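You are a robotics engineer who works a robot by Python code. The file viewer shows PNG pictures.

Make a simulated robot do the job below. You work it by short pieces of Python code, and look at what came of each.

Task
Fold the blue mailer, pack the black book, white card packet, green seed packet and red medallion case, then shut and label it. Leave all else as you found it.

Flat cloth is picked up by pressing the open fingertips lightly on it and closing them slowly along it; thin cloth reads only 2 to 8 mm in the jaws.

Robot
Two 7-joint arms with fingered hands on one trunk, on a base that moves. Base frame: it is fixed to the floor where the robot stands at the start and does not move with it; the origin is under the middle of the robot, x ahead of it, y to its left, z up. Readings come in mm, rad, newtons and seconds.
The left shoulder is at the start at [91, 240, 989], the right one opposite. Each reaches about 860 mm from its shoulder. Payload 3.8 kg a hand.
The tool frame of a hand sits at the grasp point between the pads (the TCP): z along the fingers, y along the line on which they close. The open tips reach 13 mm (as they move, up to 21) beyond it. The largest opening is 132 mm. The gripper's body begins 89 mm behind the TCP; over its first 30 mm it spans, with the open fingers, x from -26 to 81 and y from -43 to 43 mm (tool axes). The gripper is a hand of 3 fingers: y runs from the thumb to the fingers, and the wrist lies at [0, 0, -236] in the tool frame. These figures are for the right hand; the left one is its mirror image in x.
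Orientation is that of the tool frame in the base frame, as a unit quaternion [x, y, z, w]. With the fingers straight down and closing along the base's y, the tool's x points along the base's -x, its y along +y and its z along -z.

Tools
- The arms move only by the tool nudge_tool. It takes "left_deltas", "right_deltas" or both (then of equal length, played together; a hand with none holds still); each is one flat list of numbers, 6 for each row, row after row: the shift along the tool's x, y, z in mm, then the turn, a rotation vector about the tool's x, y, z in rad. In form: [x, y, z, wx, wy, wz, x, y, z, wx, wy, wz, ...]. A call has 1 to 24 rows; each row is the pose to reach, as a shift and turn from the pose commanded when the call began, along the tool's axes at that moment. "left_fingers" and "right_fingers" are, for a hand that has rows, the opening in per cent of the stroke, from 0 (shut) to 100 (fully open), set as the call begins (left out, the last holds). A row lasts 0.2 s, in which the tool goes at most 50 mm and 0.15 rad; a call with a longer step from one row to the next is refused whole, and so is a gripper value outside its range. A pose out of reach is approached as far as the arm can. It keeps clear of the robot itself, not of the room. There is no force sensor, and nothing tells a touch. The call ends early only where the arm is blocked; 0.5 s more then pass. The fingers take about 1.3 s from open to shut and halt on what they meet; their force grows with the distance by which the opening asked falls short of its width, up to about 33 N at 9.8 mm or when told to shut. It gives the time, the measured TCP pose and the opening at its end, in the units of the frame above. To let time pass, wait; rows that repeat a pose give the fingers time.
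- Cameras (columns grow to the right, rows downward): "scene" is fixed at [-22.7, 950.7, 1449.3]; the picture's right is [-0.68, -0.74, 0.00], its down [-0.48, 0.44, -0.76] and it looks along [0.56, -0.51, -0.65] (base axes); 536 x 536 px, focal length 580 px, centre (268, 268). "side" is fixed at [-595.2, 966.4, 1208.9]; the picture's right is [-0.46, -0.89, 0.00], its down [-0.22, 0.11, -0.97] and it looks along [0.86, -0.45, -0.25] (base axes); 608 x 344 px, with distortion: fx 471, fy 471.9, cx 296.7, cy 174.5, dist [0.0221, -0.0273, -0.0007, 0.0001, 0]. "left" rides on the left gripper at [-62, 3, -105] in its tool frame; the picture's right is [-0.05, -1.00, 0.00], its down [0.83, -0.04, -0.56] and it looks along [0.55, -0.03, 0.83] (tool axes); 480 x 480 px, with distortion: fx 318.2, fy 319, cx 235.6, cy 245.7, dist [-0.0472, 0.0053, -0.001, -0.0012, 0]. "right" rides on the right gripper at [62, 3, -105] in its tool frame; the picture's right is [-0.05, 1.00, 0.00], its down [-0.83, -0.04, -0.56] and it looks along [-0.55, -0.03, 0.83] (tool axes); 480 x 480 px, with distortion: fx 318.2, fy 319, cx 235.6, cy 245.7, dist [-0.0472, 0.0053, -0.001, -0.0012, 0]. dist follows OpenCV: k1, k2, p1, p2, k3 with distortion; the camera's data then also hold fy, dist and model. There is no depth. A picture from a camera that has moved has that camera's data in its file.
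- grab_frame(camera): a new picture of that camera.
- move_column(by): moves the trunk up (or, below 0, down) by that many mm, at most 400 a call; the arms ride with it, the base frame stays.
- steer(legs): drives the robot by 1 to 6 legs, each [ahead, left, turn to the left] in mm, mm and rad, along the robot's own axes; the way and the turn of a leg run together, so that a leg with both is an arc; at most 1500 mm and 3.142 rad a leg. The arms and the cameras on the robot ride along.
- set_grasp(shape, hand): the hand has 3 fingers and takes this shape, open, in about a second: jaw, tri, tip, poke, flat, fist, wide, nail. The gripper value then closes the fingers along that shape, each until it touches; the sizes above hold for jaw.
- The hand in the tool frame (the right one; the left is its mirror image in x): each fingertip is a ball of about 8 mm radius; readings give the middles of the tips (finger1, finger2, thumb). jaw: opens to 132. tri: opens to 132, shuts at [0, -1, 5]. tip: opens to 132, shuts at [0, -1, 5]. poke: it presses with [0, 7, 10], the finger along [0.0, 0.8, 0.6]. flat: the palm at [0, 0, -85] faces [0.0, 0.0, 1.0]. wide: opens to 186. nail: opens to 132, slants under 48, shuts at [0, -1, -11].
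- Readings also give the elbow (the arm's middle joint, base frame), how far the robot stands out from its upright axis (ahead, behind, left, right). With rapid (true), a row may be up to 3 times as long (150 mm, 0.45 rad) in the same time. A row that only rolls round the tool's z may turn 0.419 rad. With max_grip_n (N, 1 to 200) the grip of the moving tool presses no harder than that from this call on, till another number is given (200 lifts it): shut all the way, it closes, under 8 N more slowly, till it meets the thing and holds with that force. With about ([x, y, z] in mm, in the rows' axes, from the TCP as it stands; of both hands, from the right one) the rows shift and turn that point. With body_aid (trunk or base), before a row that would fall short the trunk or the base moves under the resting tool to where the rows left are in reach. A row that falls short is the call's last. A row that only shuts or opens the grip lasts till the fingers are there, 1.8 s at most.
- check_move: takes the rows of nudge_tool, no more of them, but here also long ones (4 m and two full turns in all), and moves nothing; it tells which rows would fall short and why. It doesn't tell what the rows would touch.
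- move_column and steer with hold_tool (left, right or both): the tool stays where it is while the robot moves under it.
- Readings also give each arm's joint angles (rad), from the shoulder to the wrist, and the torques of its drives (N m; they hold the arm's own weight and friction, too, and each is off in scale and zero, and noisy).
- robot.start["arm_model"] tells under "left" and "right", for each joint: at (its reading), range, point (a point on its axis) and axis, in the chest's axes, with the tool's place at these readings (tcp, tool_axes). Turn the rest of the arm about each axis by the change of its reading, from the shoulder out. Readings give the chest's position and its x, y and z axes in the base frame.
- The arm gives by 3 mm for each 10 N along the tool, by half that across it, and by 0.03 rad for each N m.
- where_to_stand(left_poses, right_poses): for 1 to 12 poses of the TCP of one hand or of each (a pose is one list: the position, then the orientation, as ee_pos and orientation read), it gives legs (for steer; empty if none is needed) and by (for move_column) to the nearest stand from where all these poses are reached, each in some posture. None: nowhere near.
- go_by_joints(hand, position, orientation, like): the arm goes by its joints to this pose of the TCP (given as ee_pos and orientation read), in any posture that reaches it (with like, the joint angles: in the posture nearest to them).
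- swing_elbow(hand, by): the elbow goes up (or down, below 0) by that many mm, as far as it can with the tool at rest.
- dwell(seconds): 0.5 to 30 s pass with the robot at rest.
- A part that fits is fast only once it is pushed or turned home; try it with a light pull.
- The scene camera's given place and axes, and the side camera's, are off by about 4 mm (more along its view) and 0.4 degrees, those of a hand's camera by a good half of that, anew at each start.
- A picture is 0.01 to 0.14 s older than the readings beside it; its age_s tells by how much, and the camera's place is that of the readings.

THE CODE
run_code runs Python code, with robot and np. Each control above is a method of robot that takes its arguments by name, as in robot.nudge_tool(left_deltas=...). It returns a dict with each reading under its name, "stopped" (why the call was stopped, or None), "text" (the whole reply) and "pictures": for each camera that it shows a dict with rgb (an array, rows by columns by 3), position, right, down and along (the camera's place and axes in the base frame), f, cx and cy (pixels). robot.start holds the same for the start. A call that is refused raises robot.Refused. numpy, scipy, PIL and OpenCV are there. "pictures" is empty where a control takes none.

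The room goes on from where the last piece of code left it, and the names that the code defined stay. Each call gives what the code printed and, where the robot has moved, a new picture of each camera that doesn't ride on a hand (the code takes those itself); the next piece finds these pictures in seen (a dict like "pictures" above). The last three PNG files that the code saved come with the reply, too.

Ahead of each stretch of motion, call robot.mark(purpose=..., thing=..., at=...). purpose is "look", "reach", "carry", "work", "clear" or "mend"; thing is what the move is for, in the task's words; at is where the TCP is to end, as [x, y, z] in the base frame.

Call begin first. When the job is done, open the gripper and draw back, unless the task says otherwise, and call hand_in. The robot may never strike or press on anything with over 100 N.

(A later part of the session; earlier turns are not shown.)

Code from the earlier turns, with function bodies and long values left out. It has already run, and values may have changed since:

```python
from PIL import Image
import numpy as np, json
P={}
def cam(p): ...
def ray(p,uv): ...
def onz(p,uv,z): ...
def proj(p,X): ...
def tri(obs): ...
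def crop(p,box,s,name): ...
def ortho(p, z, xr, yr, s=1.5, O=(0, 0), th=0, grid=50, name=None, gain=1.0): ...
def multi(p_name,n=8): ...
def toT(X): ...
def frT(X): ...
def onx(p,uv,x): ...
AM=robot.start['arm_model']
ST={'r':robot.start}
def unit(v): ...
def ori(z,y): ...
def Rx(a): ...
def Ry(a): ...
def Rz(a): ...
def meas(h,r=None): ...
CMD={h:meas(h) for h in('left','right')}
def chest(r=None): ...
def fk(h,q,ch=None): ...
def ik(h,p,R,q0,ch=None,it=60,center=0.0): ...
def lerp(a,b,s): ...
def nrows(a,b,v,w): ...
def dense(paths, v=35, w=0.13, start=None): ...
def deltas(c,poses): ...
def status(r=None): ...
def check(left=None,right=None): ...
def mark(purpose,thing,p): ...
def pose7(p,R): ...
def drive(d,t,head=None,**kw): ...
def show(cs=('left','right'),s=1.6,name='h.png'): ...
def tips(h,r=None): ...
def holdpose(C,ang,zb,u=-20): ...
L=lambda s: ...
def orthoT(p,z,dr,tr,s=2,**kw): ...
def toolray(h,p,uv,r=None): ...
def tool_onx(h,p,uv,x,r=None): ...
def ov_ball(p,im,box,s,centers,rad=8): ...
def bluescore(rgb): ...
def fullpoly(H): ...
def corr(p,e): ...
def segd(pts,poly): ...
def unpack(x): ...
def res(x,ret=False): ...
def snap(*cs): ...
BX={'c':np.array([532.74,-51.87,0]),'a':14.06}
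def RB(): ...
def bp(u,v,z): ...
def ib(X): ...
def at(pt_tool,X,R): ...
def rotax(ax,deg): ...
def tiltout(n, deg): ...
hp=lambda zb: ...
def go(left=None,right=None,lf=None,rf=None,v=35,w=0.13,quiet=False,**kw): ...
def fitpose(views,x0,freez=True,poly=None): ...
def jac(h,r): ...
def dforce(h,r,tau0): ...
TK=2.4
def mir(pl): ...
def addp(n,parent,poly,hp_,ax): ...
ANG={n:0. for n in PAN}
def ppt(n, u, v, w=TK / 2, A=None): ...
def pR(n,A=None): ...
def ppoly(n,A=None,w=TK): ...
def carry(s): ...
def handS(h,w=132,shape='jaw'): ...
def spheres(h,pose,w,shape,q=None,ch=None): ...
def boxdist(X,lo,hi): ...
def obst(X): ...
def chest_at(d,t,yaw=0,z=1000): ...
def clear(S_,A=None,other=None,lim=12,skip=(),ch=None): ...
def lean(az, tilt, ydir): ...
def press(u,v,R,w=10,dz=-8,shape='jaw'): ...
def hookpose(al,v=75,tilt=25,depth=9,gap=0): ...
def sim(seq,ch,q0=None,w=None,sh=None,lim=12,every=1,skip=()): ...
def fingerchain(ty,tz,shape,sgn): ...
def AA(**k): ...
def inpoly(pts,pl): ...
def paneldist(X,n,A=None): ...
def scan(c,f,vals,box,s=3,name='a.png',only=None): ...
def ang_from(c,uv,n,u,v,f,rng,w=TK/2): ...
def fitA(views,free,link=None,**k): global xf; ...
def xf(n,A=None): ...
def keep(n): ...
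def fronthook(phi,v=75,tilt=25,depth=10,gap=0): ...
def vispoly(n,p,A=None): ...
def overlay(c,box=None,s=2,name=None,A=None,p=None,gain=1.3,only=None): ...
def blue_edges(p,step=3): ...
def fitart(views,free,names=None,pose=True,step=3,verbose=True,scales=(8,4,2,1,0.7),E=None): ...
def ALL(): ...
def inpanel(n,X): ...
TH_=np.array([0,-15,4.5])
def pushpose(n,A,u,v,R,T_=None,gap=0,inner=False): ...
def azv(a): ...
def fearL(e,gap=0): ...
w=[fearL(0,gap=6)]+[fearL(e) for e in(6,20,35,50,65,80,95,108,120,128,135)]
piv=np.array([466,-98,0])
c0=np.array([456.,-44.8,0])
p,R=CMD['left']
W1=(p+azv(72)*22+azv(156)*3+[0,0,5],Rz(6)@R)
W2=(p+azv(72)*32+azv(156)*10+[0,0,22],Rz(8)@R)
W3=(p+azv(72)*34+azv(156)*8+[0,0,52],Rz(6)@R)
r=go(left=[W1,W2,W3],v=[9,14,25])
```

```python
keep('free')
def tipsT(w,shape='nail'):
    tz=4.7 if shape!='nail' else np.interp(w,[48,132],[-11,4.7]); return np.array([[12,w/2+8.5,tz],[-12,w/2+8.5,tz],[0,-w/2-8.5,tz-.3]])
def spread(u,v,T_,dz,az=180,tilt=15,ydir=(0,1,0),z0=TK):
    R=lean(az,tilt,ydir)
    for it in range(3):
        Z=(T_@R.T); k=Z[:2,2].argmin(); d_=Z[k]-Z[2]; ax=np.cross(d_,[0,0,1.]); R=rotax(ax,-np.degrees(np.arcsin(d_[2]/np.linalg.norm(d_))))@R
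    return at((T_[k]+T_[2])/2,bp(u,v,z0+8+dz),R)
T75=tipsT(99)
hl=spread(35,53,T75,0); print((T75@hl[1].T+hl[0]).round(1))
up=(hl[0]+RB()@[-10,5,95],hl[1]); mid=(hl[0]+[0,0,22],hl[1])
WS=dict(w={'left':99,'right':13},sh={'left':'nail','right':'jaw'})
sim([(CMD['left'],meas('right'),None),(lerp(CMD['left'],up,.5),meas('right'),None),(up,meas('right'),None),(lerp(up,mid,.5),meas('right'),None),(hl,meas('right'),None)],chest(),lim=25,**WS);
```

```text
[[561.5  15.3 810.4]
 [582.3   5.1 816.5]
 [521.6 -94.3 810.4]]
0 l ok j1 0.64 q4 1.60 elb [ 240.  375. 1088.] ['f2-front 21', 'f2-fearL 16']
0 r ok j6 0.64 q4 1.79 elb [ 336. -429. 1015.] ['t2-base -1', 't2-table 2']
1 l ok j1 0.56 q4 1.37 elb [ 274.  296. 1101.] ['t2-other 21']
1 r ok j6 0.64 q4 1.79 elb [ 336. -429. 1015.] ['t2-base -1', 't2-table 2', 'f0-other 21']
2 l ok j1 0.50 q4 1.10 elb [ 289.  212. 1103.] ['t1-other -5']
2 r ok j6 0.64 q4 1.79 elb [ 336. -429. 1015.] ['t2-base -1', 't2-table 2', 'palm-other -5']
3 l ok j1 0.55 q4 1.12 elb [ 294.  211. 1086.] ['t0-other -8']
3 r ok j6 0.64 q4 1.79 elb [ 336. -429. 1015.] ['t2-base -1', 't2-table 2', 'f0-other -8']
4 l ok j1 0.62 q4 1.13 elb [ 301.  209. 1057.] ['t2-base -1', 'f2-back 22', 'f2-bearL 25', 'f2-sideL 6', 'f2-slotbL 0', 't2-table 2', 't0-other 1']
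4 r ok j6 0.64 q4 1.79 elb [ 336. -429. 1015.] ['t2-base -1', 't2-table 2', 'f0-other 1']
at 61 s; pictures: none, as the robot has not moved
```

```python
T68=tipsT(90)
hl=spread(36,60,T68,0)
up=(hl[0]+RB()@[-12,12,90],hl[1]); mid=(hl[0]+[0,0,14],hl[1])
Xt=CMD['right'][0]+CMD['right'][1]@TH_
Rp3=lean(-105,28,[-0.3,1,0]); pb3=at(TH_,Xt+[0,0,1],Rp3)
pm=(pb3[0]+[0,0,10],Rp3)
WS=dict(w={'left':90,'right':13},sh={'left':'nail','right':'jaw'})
sim([(lerp(CMD['left'],up,.5),lerp(meas('right'),pm,.5),None),(up,pm,None),(lerp(up,mid,.5),pm,None),(hl,pm,None)],chest(),lim=25,**WS)
mark('mend','blue mailer base',hl[0])
r=go(left=[up,mid],right=[pb3,pb3],lf=68,v=[28,22])
print(r['left_fingertips'],ib(tips('left')).round(1))
snap(); fitart(ALL(),['back','front','fearL'],scales=(4,2,1)); show()
```

```text
0 l ok j1 0.57 q4 1.37 elb [ 274.  300. 1098.] []
0 r ok j4 0.52 q4 1.99 elb [ 322. -450. 1021.] ['t2-base -1', 't2-table 2']
1 l ok j1 0.51 q4 1.10 elb [ 290.  221. 1099.] []
1 r ok j4 0.34 q4 2.18 elb [ 311. -464. 1025.] ['t2-base -0', 'cam-front 9', 'cam-fearR 18', 't2-table 2']
2 l ok j1 0.56 q4 1.12 elb [ 295.  217. 1081.] []
2 r ok j4 0.34 q4 2.18 elb [ 311. -464. 1025.] ['t2-base -0', 'cam-front 9', 'cam-fearR 18', 't2-table 2']
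3 l ok j1 0.63 q4 1.12 elb [ 301.  211. 1054.] ['t2-base -1', 'f2-back 21', 'f2-bearL 23', 'f2-sideL 4', 'f2-slotbL -0', 't2-table 2', 't0-other 24']
3 r ok j4 0.34 q4 2.18 elb [ 311. -464. 1025.] ['t2-base -0', 'cam-front 9', 'cam-fearR 18', 't2-table 2', 'f1-other 24']
left pos [551.8 -35.7 824.3] err [0.3 0.8 1.6] rot [ 0.2 -0.2 -0. ] w 90.2 q [2.36, 0.47, -1.54, 1.1, -1.44, 1.3, -1.04] elbow [ 300.  210. 1061.]
right pos [458.9 -89.5 822.3] err [-1.5  0.9 12.2] rot [ 0.3 -0.4  0. ] w 14.1 q [1.9, 1.39, -1.13, 2.18, 1.42, -1.16, -0.01] elbow [ 310. -463. 1021.]
t 63.4 stopped None chest [-25. -37. 988.]
[[-11.8, 52.6, 5.0], [11.8, 53.0, 5.2], [-0.1, -53.9, 3.8]] [[ 55.3 113.5  24.4]
 [ 32.5 114.1  18.2]
 [ 43.6   7.2  18.7]]
box [487.4 -72.6] -25.52 {'back': 21.8, 'front': 79.6, 'fearL': 7.9} med 0.74
at 63 s; pictures: scene, side, h.png
```

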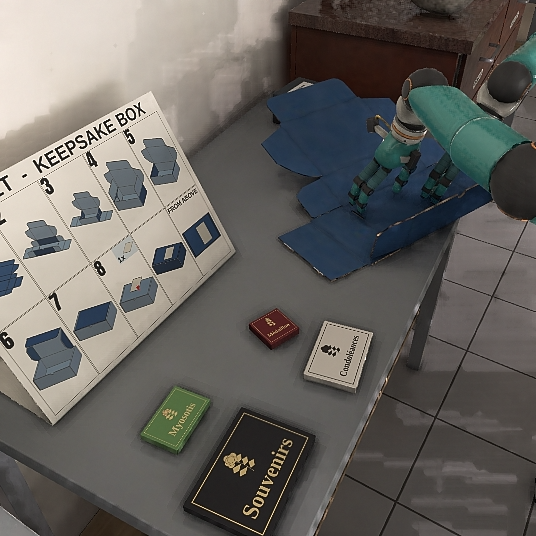

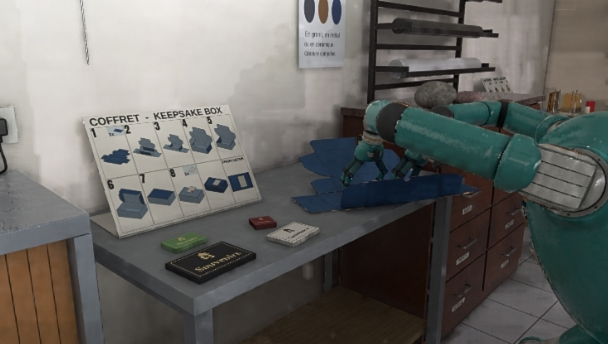

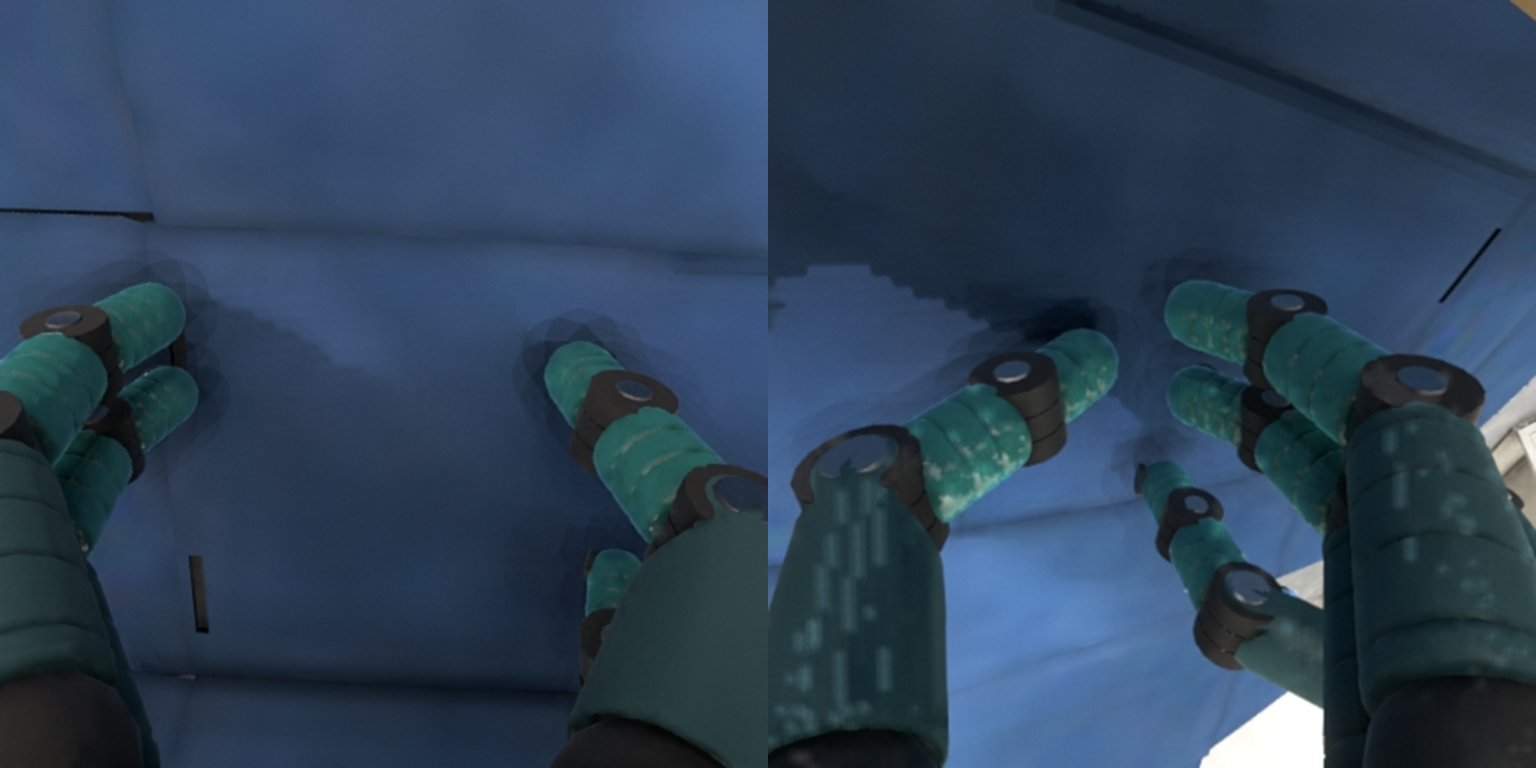

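```python
T68=np.array([[12,53,5.],[-12,53,5.],[0,-53.9,3.8]])
hl=spread(36,53,T68,-12)
pr,Rr=meas('right')
mark('mend','blue mailer',hl[0])
r=go(left=[(hl[0]+[0,0,14],hl[1]),hl,hl,hl],right=[CMD['right'],CMD['right'],(pr+[0,0,14],Rr),(pr+[-10,-35,105],Rr)],v=[10,7,20,35],quiet=True)
Ca=BX['c'].copy(); Aa=BX['a']-2.0; Cb=np.array([447.,-28,0]); Hc=CMD['left']
Rpre=lean(180,25,[1,0,0]); pr2=CMD['right']; pre=(np.array([385,-150,925.]),Rpre)
ss=np.linspace(0,1,9)[1:]
r=go(left=[carry(s) for s in ss],right=[lerp(pr2,pre,s) for s in ss],v=20,w=0.15)
snap(); BX['c']=np.array([455.,-34,0]);BX['a']=-2; fitart(ALL(),['back','front','fearL'],scales=(16,8,4,2,1))
print(ib(tips('left')).round(1))
overlay('scene',(220,50,536,330),4,'c.png'); show()
```

```text
left pos [489.6  22.4 819. ] err [ 3.8 -4.2 14.8] rot [-0.1 -1.  -0.4] w 87.1 q [2.39, 0.68, -1.63, 1.55, -1.54, 1.31, -0.32] elbow [ 283.  273. 1100.]
right pos [ 386.3 -149.5  924.9] err [ 1.3  0.5 -0.1] rot [ 0.  -0.2  0. ] w 13.7 q [2.43, 1.25, -1.33, 2.29, 1.67, -1.81, 2.15] elbow [ 323. -400. 1127.]
t 70.6 stopped None chest [-26. -38. 998.]
box [452.6 -33.9] -15.12 {'back': 22.0, 'front': 79.4, 'fearL': 10.9} med 0.63
[[ 18.  118.   19.3]
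 [ -3.6 110.2  13.1]
 [ 37.6  12.8  13.4]]
at 71 s; pictures: scene, side, c.png, h.png
```

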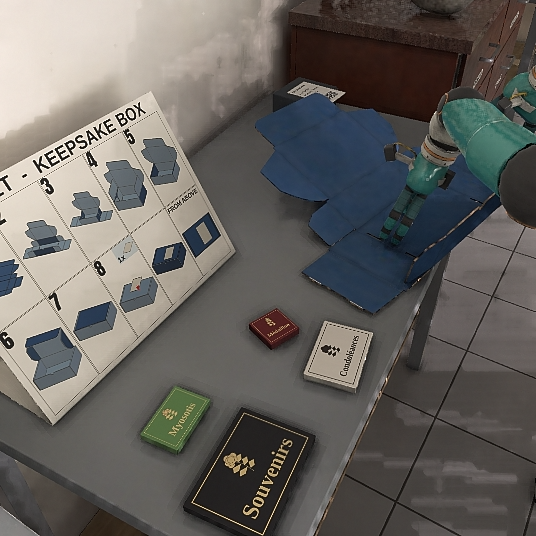

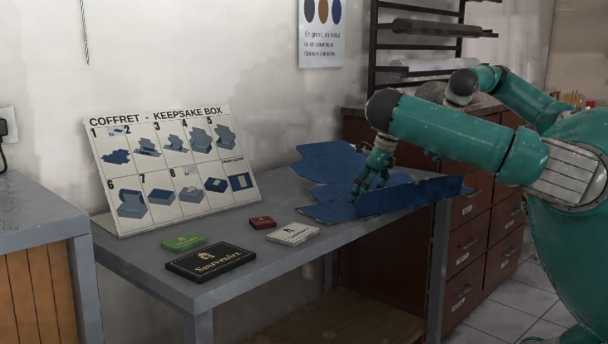

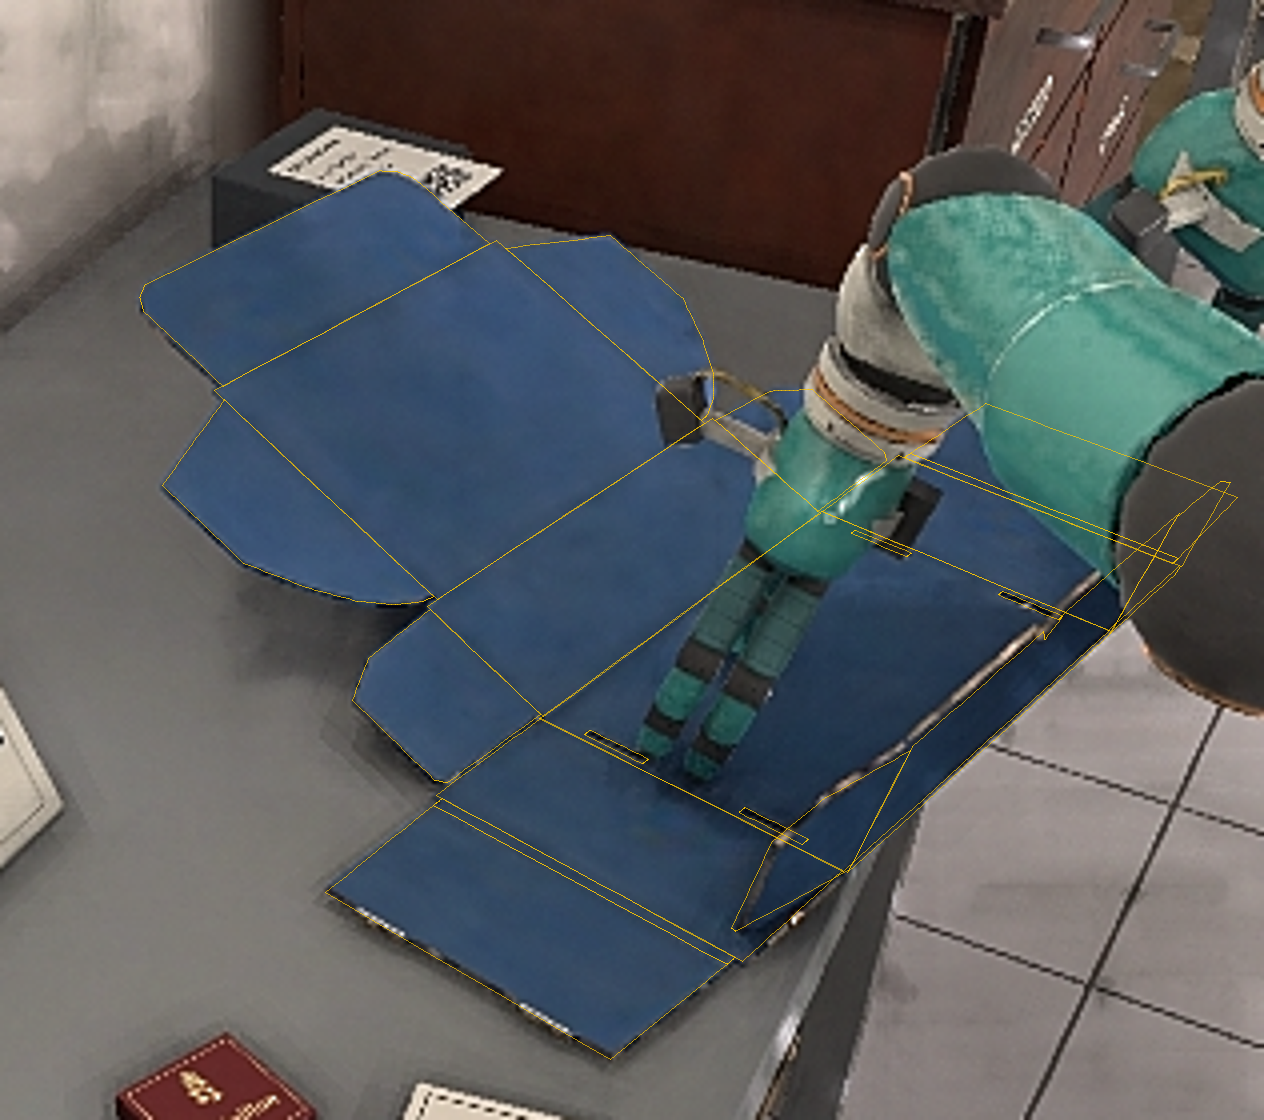

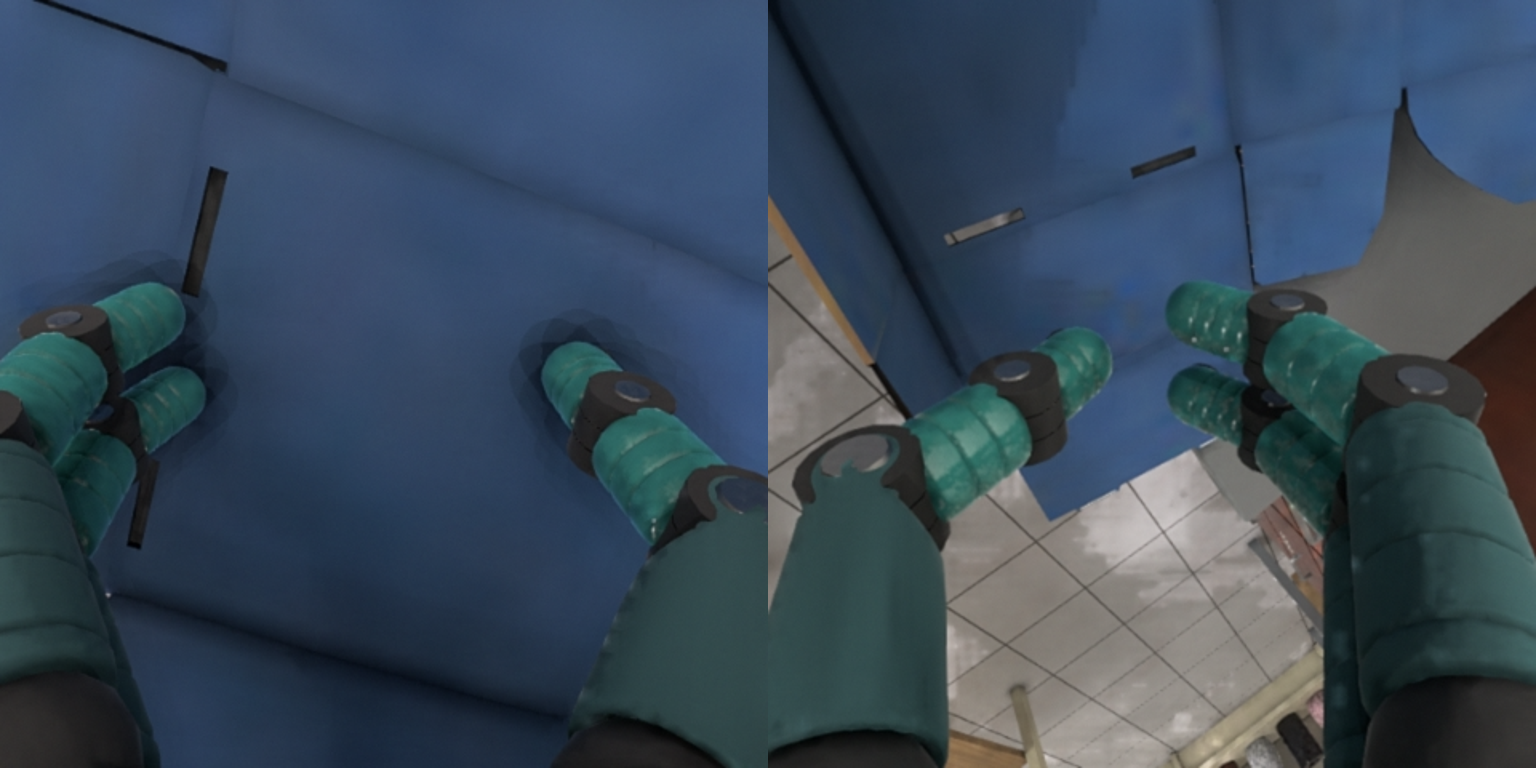

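```python
T100=np.array([[12,74.3,4.9],[-12.4,74.3,4.8],[0,-75.2,4.1]])
light=spread(32,32,T100,-1); hl=spread(32,32,T100,-11)
mark('mend','blue mailer',hl[0])
pl_,Rl_=meas('left')
r=go(left=[(pl_+[0,0,-3],Rl_),lerp((pl_+[0,0,-3],Rl_),light,.5),light,light,hl],lf=100,v=[12,8,8,8,6],w=0.09,quiet=True)
snap(); fitart(ALL(),['back','front','fearL'],scales=(4,2,1)); print(ib(tips('left')).round(1))
Ca=BX['c'].copy(); Aa=BX['a']-2.5; Cb=np.array([447.,-27,0]); Hc=CMD['left']
r=go(left=[carry(s) for s in np.linspace(0,1,5)[1:]],v=10,w=0.05)
snap(); BX['c']=np.array([452.,-30,0]);BX['a']=-2; fitart(ALL(),['back','front','fearL'],scales=(16,8,4,2,1))
print(ib(tips('left')).round(1))
overlay('scene',(220,50,536,330),4,'c.png'); show()
```

```text
box [453.  -38.9] -14.98 {'back': 21.8, 'front': 79.1, 'fearL': 11.4} med 0.62
[[ 48.  111.5  13.7]
 [ 25.2 112.6   7.7]
 [ 37.1 -37.2  10.6]]
left pos [481.4   8.9 816.8] err [ 0.9 -2.6 11.5] rot [-0.6 -0.1 -1.5] w 131.9 q [2.41, 0.66, -1.64, 1.56, -1.52, 1.28, -0.3] elbow [ 285.  266. 1098.]
right pos [ 386.3 -149.3  925.1] err [1.3 0.7 0.1] rot [-0.1 -0.3  0. ] w 13.7 q [2.44, 1.25, -1.34, 2.29, 1.68, -1.8, 2.15] elbow [ 318. -401. 1132.]
t 75.4 stopped None chest [-28. -38. 997.]
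box [443.  -29.3] -0.9 {'back': 21.5, 'front': 80.0, 'fearL': 10.8} med 0.61
[[ 48.  113.2  16.2]
 [ 25.6 112.7  10. ]
 [ 41.  -37.7  13. ]]
at 75 s; pictures: scene, side, c.png, h.png
```

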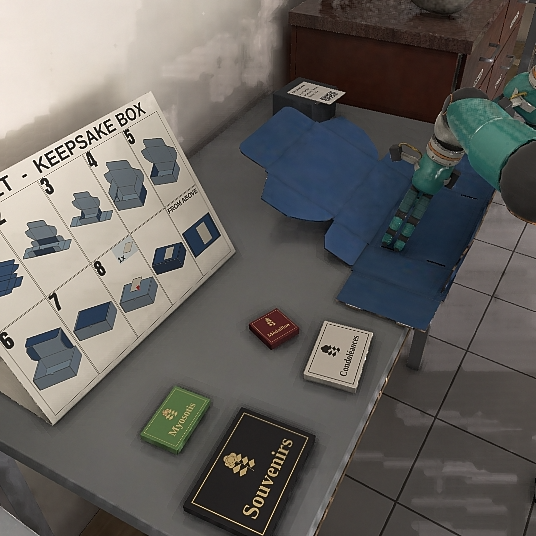

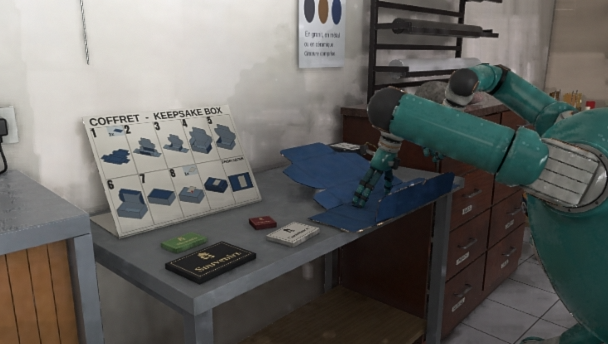

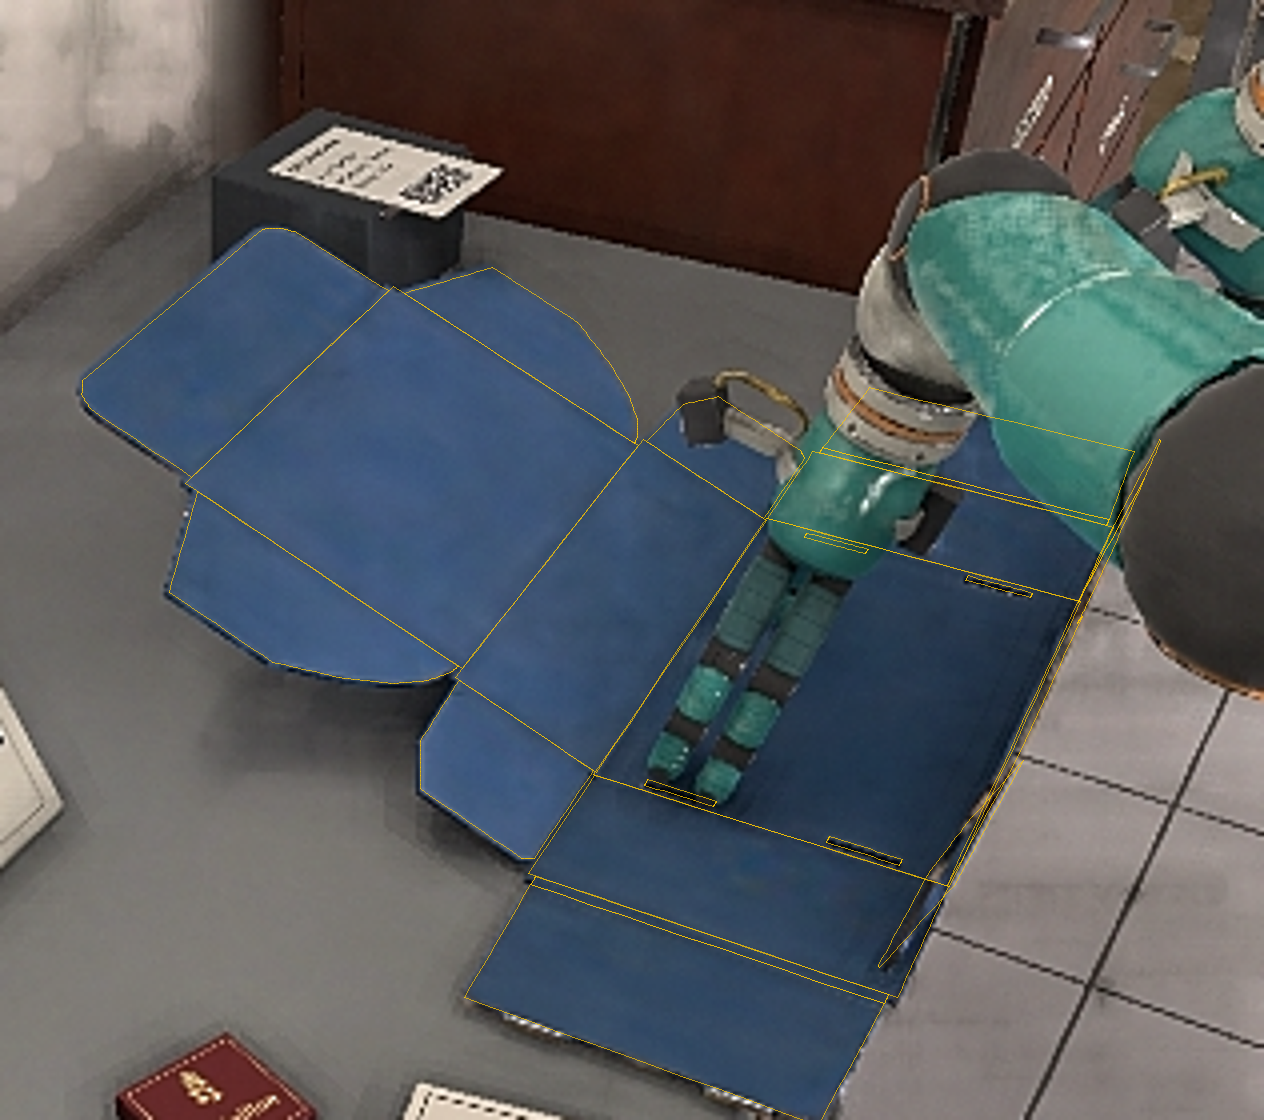

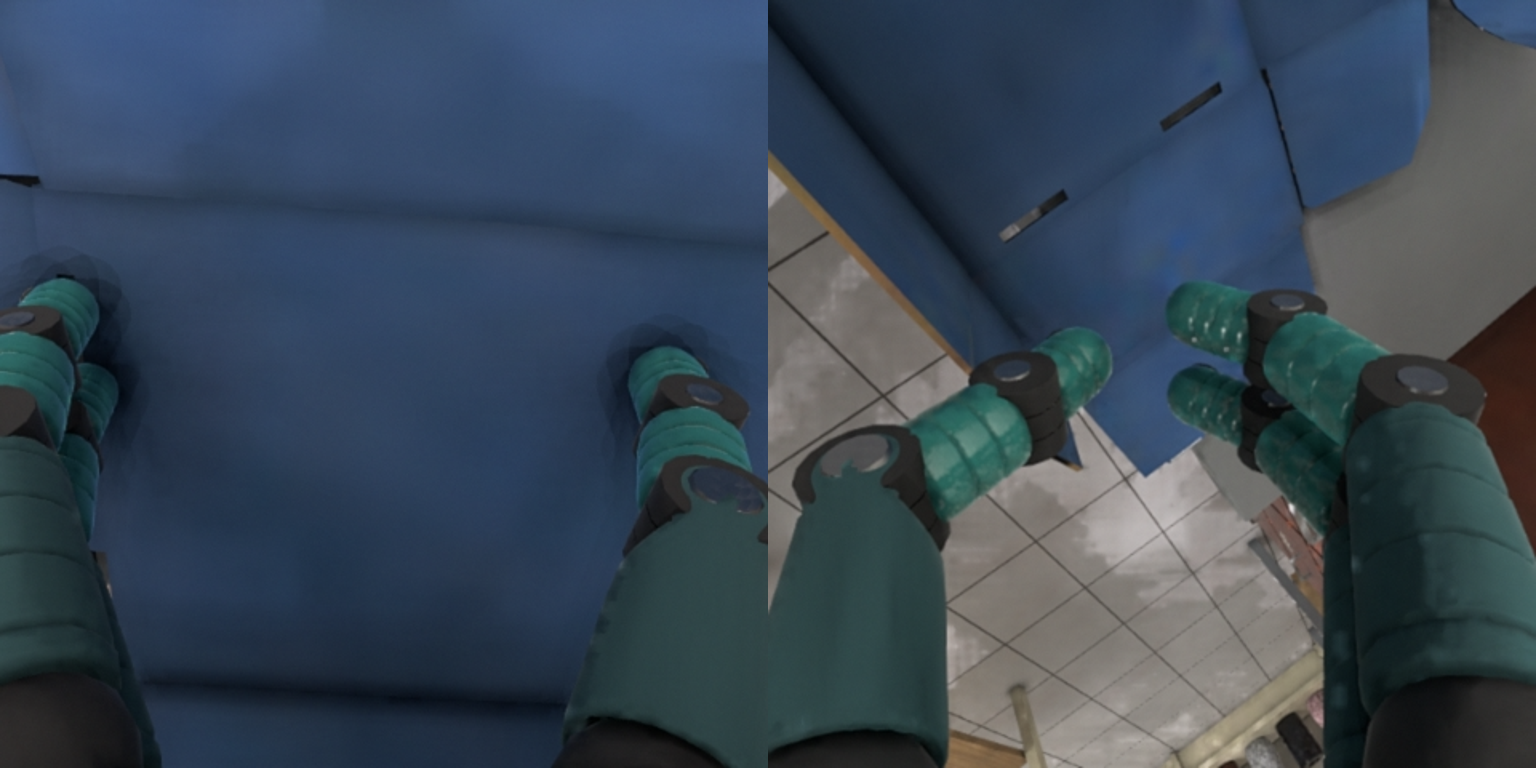

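```python
snap(); status()
overlay('scene',(120,130,480,430),3,'a.png')
crop(P['side'],(200,60,520,280),3,'b.png')
Image.fromarray(np.concatenate([P['left']['rgb'],P['right']['rgb']],1)).save('c.png')
```

```text
left pos [481.4   8.9 816.8] err [ 0.9 -2.6 11.5] rot [-0.6 -0.1 -1.5] w 131.9 q [2.41, 0.66, -1.64, 1.56, -1.52, 1.28, -0.3] elbow [ 285.  266. 1098.]
right pos [ 386.3 -149.3  925.1] err [1.3 0.7 0.1] rot [-0.1 -0.3  0. ] w 13.7 q [2.44, 1.25, -1.34, 2.29, 1.68, -1.8, 2.15] elbow [ 318. -401. 1132.]
t 75.4 stopped None chest [-28. -38. 997.]
at 75 s; pictures: a.png, b.png, c.png
```

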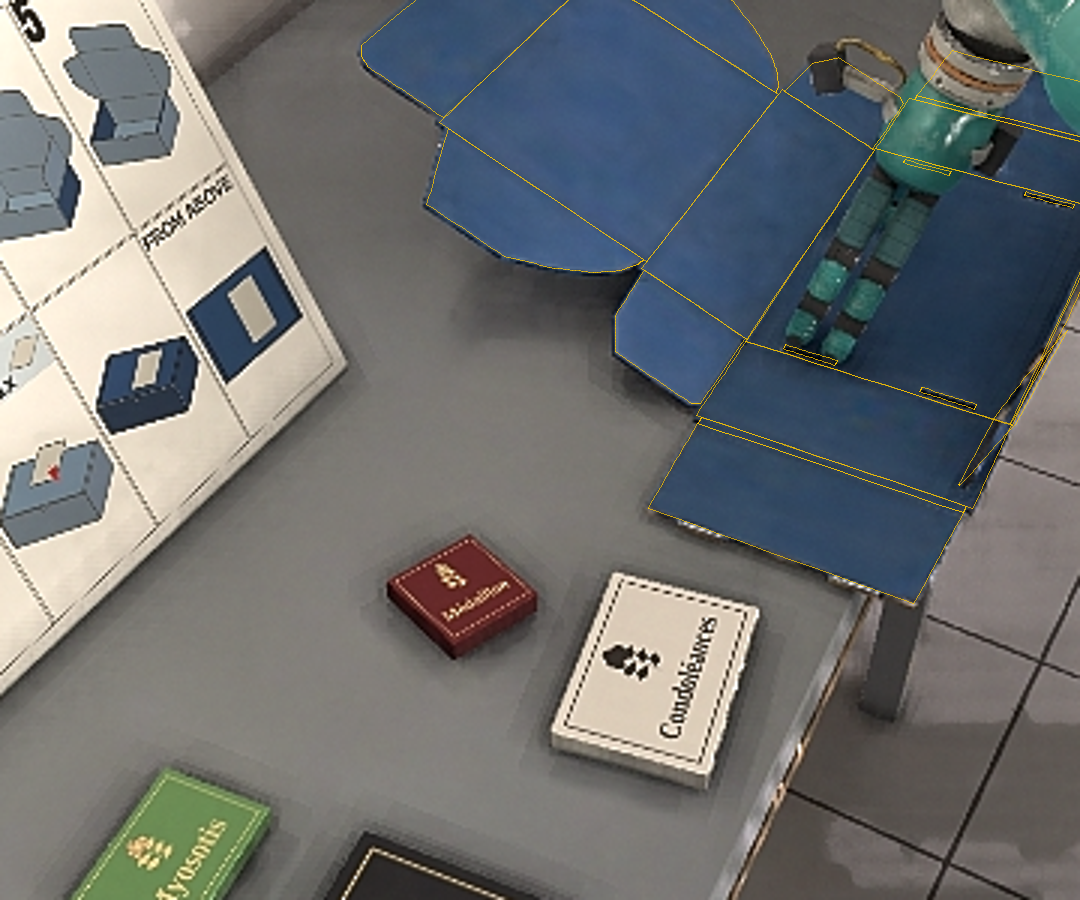

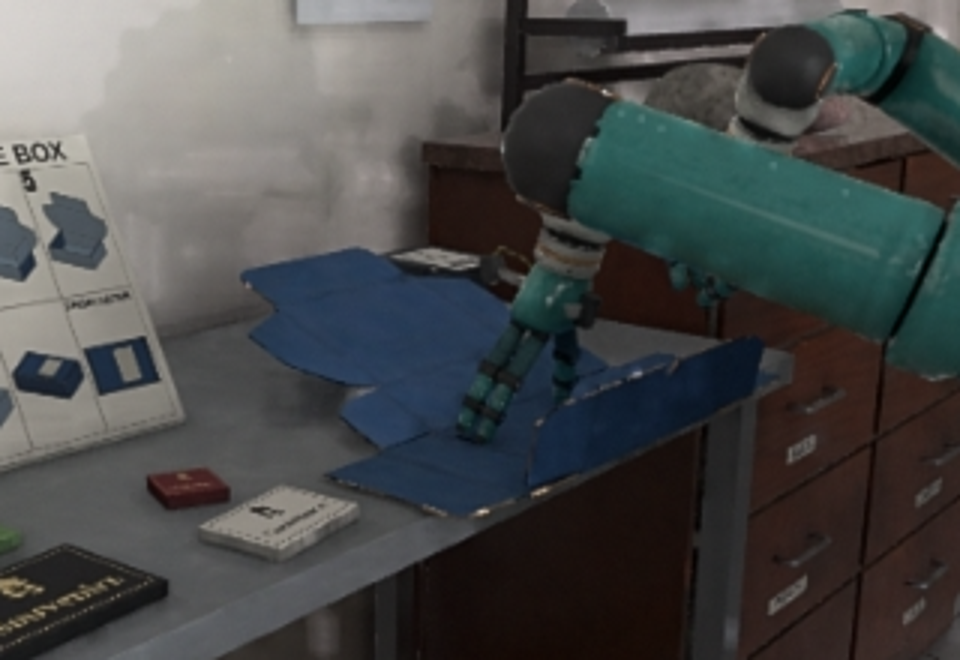

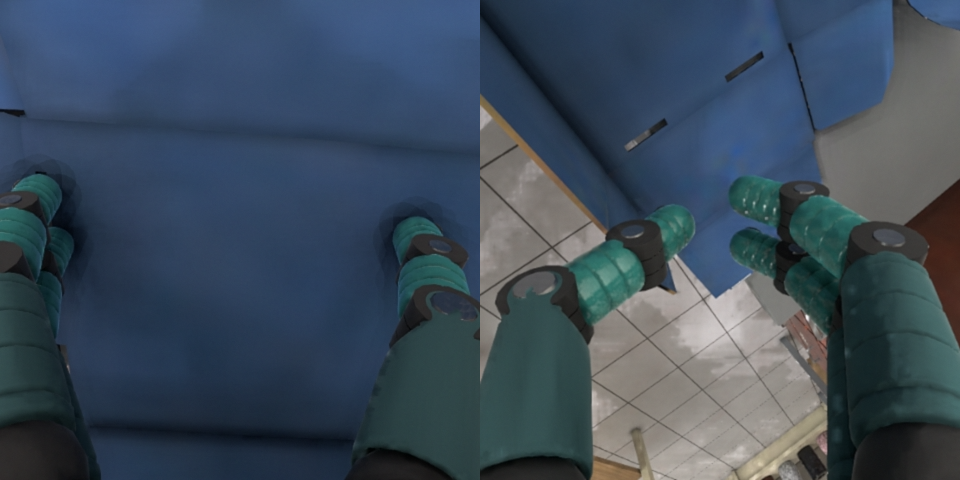

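```python
crop(P['scene'],(0,0,536,536),2,'a.png')
crop(P['side'],(0,0,608,344),2,'b.png')
overlay('right',None,2,'c.png')
print(robot.start.keys()); print(ST['r']['text'])
```

```text
dict_keys(['stopped', 'text', 'clock', 'left_ee_pos', 'left_orientation', 'left_grip_width', 'left_shape', 'left_fingertips', 'left_joint angles', 'left_joint torques', 'left_elbow', 'right_ee_pos', 'right_orientation', 'right_grip_width', 'right_shape', 'right_fingertips', 'right_joint angles', 'right_joint torques', 'right_elbow', 'trunk travel left (down, up)', 'robot x, y, heading', 'stands out', 'chest position', 'chest axes', 'pictures', 'arm_model'])
clock: 75.4
left_ee_pos: [450.2, 170.6, 816.8]
left_orientation: [-0.176, 0.976, 0.031, 0.127]
left_grip_width: 131.9
left_shape: nail
left_fingertips: [[-11.6, 74.0, 4.9], [11.6, 74.1, 5.1], [-0.2, -76.6, 2.7]]
left_joint angles: [2.407, 0.658, -1.642, 1.562, -1.515, 1.283, -0.304]
left_joint torques: [5.02, 3.22, -0.49, 0.1, 0.78, 0.94, 0.64]
left_elbow: [178.4, 346.4, 1098.4]
right_ee_pos: [414.0, -10.4, 925.1]
right_orientation: [0.724, 0.654, 0.147, 0.162]
right_grip_width: 13.7
right_shape: jaw
right_fingertips: [[11.5, 13.8, 4.8], [-12.0, 14.0, 5.0], [0.5, -15.6, 4.0]]
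right_joint angles: [2.443, 1.255, -1.34, 2.288, 1.677, -1.801, 2.147]
right_joint torques: [8.62, 0.14, 6.02, -2.67, -0.35, -0.01, 0.19]
right_elbow: [434.3, -270.0, 1131.8]
left joints allow a turn about the tool's z of: [2.618, -3.316]
trunk travel left (down, up): [-294.0, 187.0]
robot x, y, heading: [-63.2, -68.8, 0.511]
stands out: [617.0, 291.0, 313.0, 481.0]
chest position: [-13.3, -45.1, 997.5]
chest axes: [[0.733, 0.4112, -0.5419], [-0.4892, 0.8722, 0.0001], [0.4727, 0.265, 0.8404]]
at 75 s; pictures: a.png, b.png, c.png
```

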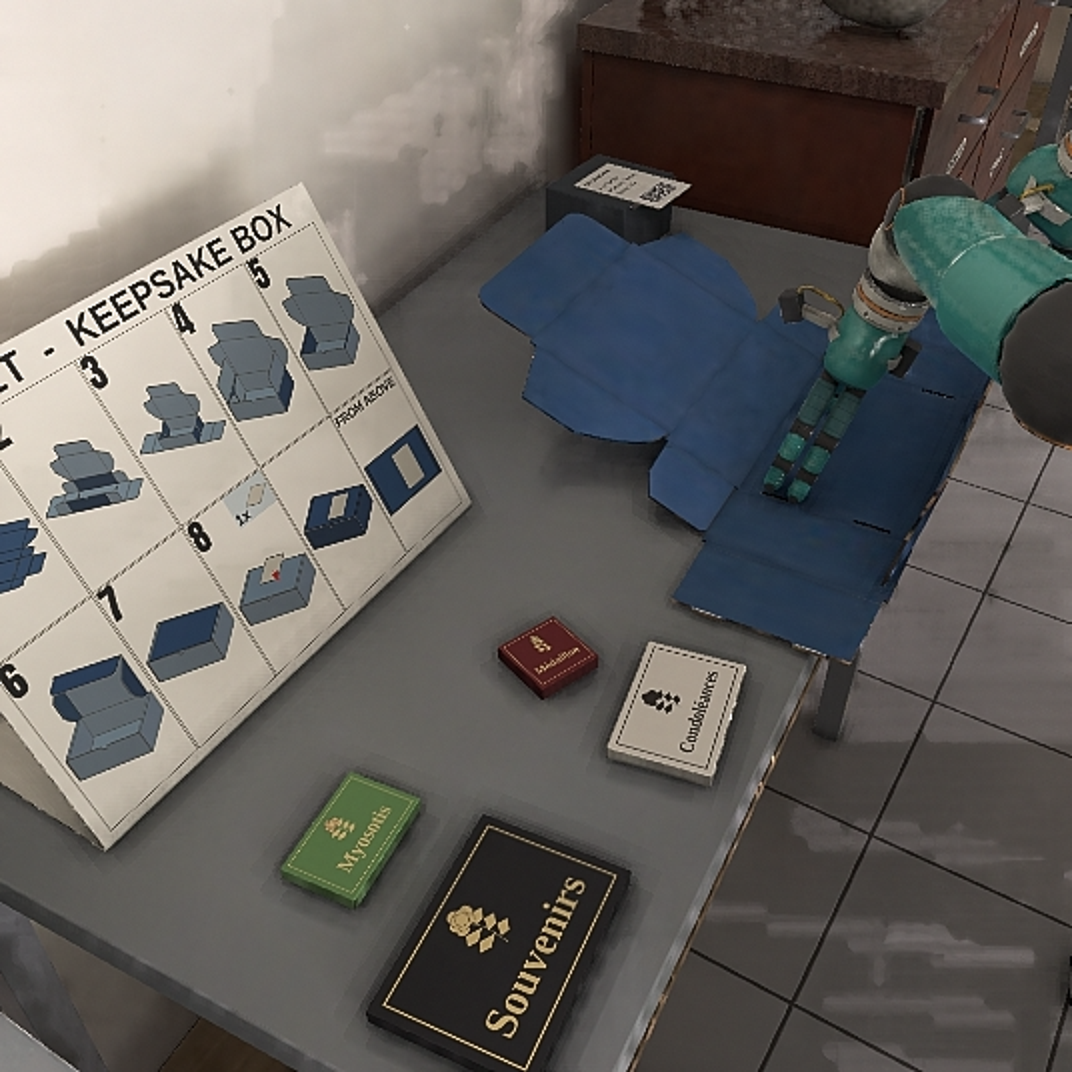

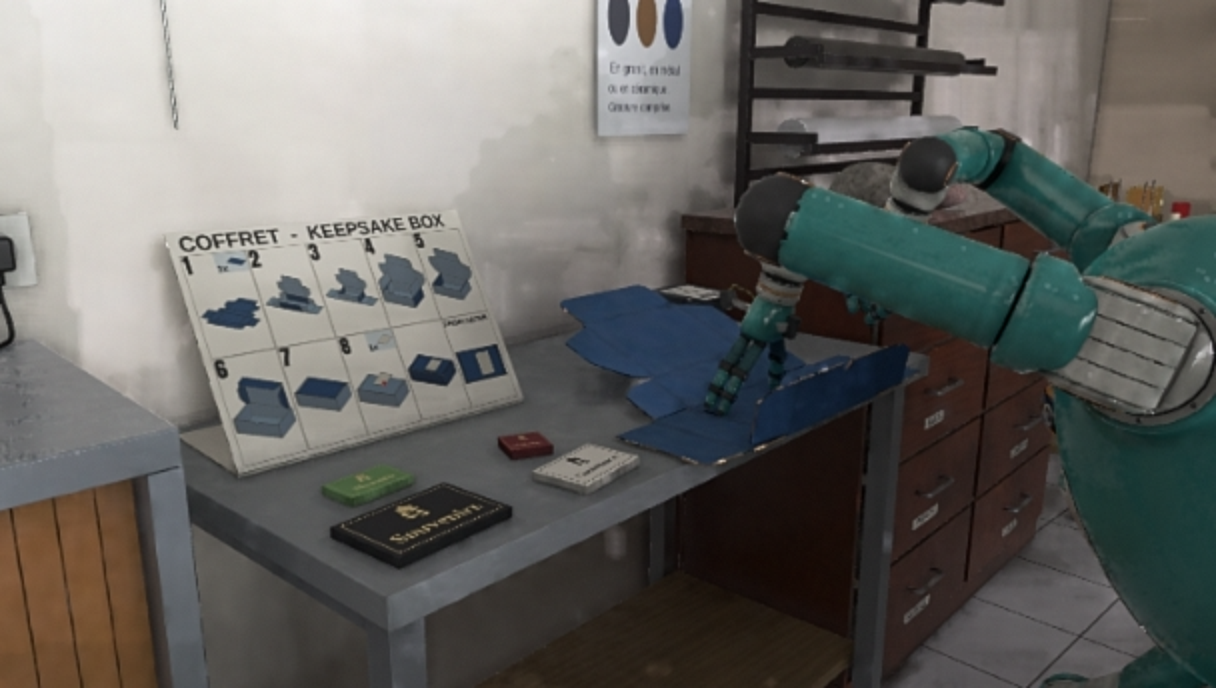

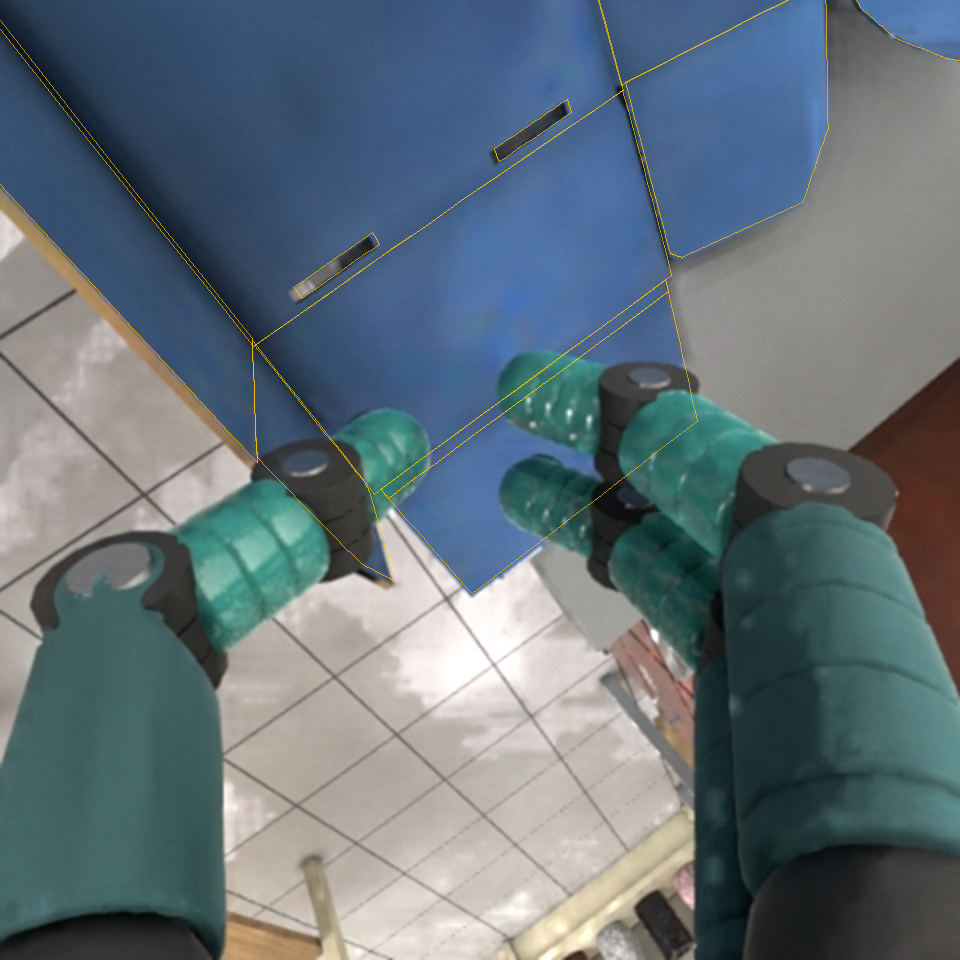

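```python
WS={'w':{'left':132,'right':0},'sh':{'left':'nail','right':'jaw'}}
TC=np.array([[12,8,5],[-12,8,5],[0,-9,4.]])
print([np.round(r,2).tolist() for r in AM['right']['range']])
pts=fk('right',np.array(ST['r']['right_joint angles']))[2]; print(pts.round(), np.linalg.norm(pts[3]-pts[1]),np.linalg.norm(pts[5]-pts[3]))
Lp=meas('left')
Rw=lean(180,25,[0,1,0])
def wallpush(phi,gap=0,v=-100,r=62): return pushpose('front',AA(front=phi),-80-r,v,Rw,TC,gap)
def earpush(n,A,r=58,h=24,tilt=15,gap=0,lag=0,ysign=-1):
    sv=1 if n[-1]=='L' else -1; su=-1 if n[0]=='f' else 1
    R_=pR(n,A); no=-R_[:,2]; er=R_[:,1]*sv; ez=R_[:,0]*su
    t=np.radians(tilt); R=ori(-(ez*np.cos(t)+no*np.sin(t)),ysign*er)
    R=rotax([0,0,1],lag)@R
    return pushpose(n,A,su*(80+h),sv*(120.5+r),R,TC,gap)
seq=[(Lp,wallpush(80,10),AA())]+[(Lp,wallpush(a),AA(front=a)) for a in (95,115,132)]+[(Lp,wallpush(90,8),AA(front=86))]
seq+=[(Lp,earpush('fearR',AA(front=86,fearR=e),gap=g),AA(front=86,fearR=e)) for e,g in((0,8),(25,0),(50,0),(75,0),(95,0),(115,0),(133,0))]
q=sim(seq,chest(),lim=15,**WS); print(q)
```

```text
[[-1.15, 2.97], [-0.4, 2.57], [-2.57, 2.57], [0.03, 2.51], [-2.86, 2.86], [-2.01, 2.01], [-3.0, 3.0]]
[[  18. -207.  987.]
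 [  57. -259. 1008.]
 [ 131. -310. 1043.]
 [ 319. -405. 1132.]
 [ 328. -306. 1143.]
 [ 294. -107. 1139.]
 [ 316. -117. 1090.]] 323.7710244007236 299.0854550505919
0 l ok j1 0.56 q4 1.56 elb [ 283.  264. 1099.] ['f2-base -0', 'f2-sideL 4', 'f2-slotbL -0', 'f2-table 2']
0 r E26/0.13 j4 0.02 q4 2.49 elb [ 353. -394. 1004.] ['f2-front 10']
1 l ok j1 0.56 q4 1.56 elb [ 283.  264. 1099.] ['f2-base -0', 'f2-sideL 4', 'f2-slotbL -0', 'f2-table 2']
1 r E10/0.05 j4 0.02 q4 2.49 elb [ 349. -403.  998.] ['f2-front 0', 't2-fearR 11']
2 l ok j1 0.56 q4 1.56 elb [ 283.  264. 1099.] ['f2-base -0', 'f2-sideL 4', 'f2-slotbL -0', 'f2-table 2']
2 r ok j6 0.03 q4 2.48 elb [ 346. -409.  988.] ['f2-front 0', 't2-fearR 8']
3 l ok j1 0.56 q4 1.56 elb [ 283.  264. 1099.] ['f2-base -0', 'f2-sideL 4', 'f2-slotbL -0', 'f2-table 2']
3 r ok j6 0.03 q4 2.44 elb [ 343. -413.  975.] ['f2-front 0', 't2-fearR 6']
4 l ok j1 0.56 q4 1.56 elb [ 283.  264. 1099.] ['f2-base -0', 'f2-sideL 4', 'f2-slotbL -0', 'f2-table 2']
4 r E18/0.09 j4 0.02 q4 2.49 elb [ 351. -399. 1003.] ['f2-front 4']
5 l ok j1 0.56 q4 1.56 elb [ 283.  264. 1099.] ['f2-base -0', 'f2-sideL 4', 'f2-slotbL -0', 'f2-table 2']
5 r E30/0.14 j4 0.02 q4 2.49 elb [ 280. -490.  934.] ['f2-fearR 8']
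6 l ok j1 0.56 q4 1.56 elb [ 283.  264. 1099.] ['f2-base -0', 'f2-sideL 4', 'f2-slotbL -0', 'f2-table 2']
6 r ok j4 0.02 q4 2.49 elb [ 262. -494.  893.] ['f2-fearR 0', 'f2-sideR 10', 't2-spineR 13', 't2-innerR 14']
7 l ok j1 0.56 q4 1.56 elb [ 283.  264. 1099.] ['f2-base -0', 'f2-sideL 4', 'f2-slotbL -0', 'f2-table 2']
7 r ok j6 0.04 q4 2.34 elb [ 266. -482.  874.] ['f2-fearR 0', 'f2-sideR 10']
8 l ok j1 0.56 q4 1.56 elb [ 283.  264. 1099.] ['f2-base -0', 'f2-sideL 4', 'f2-slotbL -0', 'f2-table 2']
8 r ok j6 0.04 q4 2.18 elb [ 285. -460.  873.] ['f2-fearR 0', 'f2-sideR 12', 'f2-table 14']
9 l ok j1 0.56 q4 1.56 elb [ 283.  264. 1099.] ['f2-base -0', 'f2-sideL 4', 'f2-slotbL -0', 'f2-table 2']
9 r ok j6 0.04 q4 2.06 elb [ 304. -440.  881.] ['f2-fearR 0', 'f2-sideR 13']
10 l ok j1 0.56 q4 1.56 elb [ 283.  264. 1099.] ['f2-base -0', 'f2-sideL 4', 'f2-slotbL -0', 'f2-table 2']
10 r ok j6 0.04 q4 1.96 elb [ 323. -418.  894.] ['f2-base 13', 'f2-fearR 0', 'f2-sideR 13']
11 l ok j1 0.56 q4 1.56 elb [ 283.  264. 1099.] ['f2-base -0', 'f2-sideL 4', 'f2-slotbL -0', 'f2-table 2']
11 r ok j6 0.03 q4 1.89 elb [ 338. -398.  908.] ['f2-base 13', 'f2-fearR 0']
{'left': array([ 2.40546849,  0.65967097, -1.64133938,  1.55700835, -1.51105441,
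        1.28255831, -0.3120122 ]), 'right': array([ 1.51997446,  0.97206213, -0.44335607,  1.89108294,  1.58099519,
       -1.97696004, -2.55873541])}
at 75 s; pictures: none, as the robot has not moved
```

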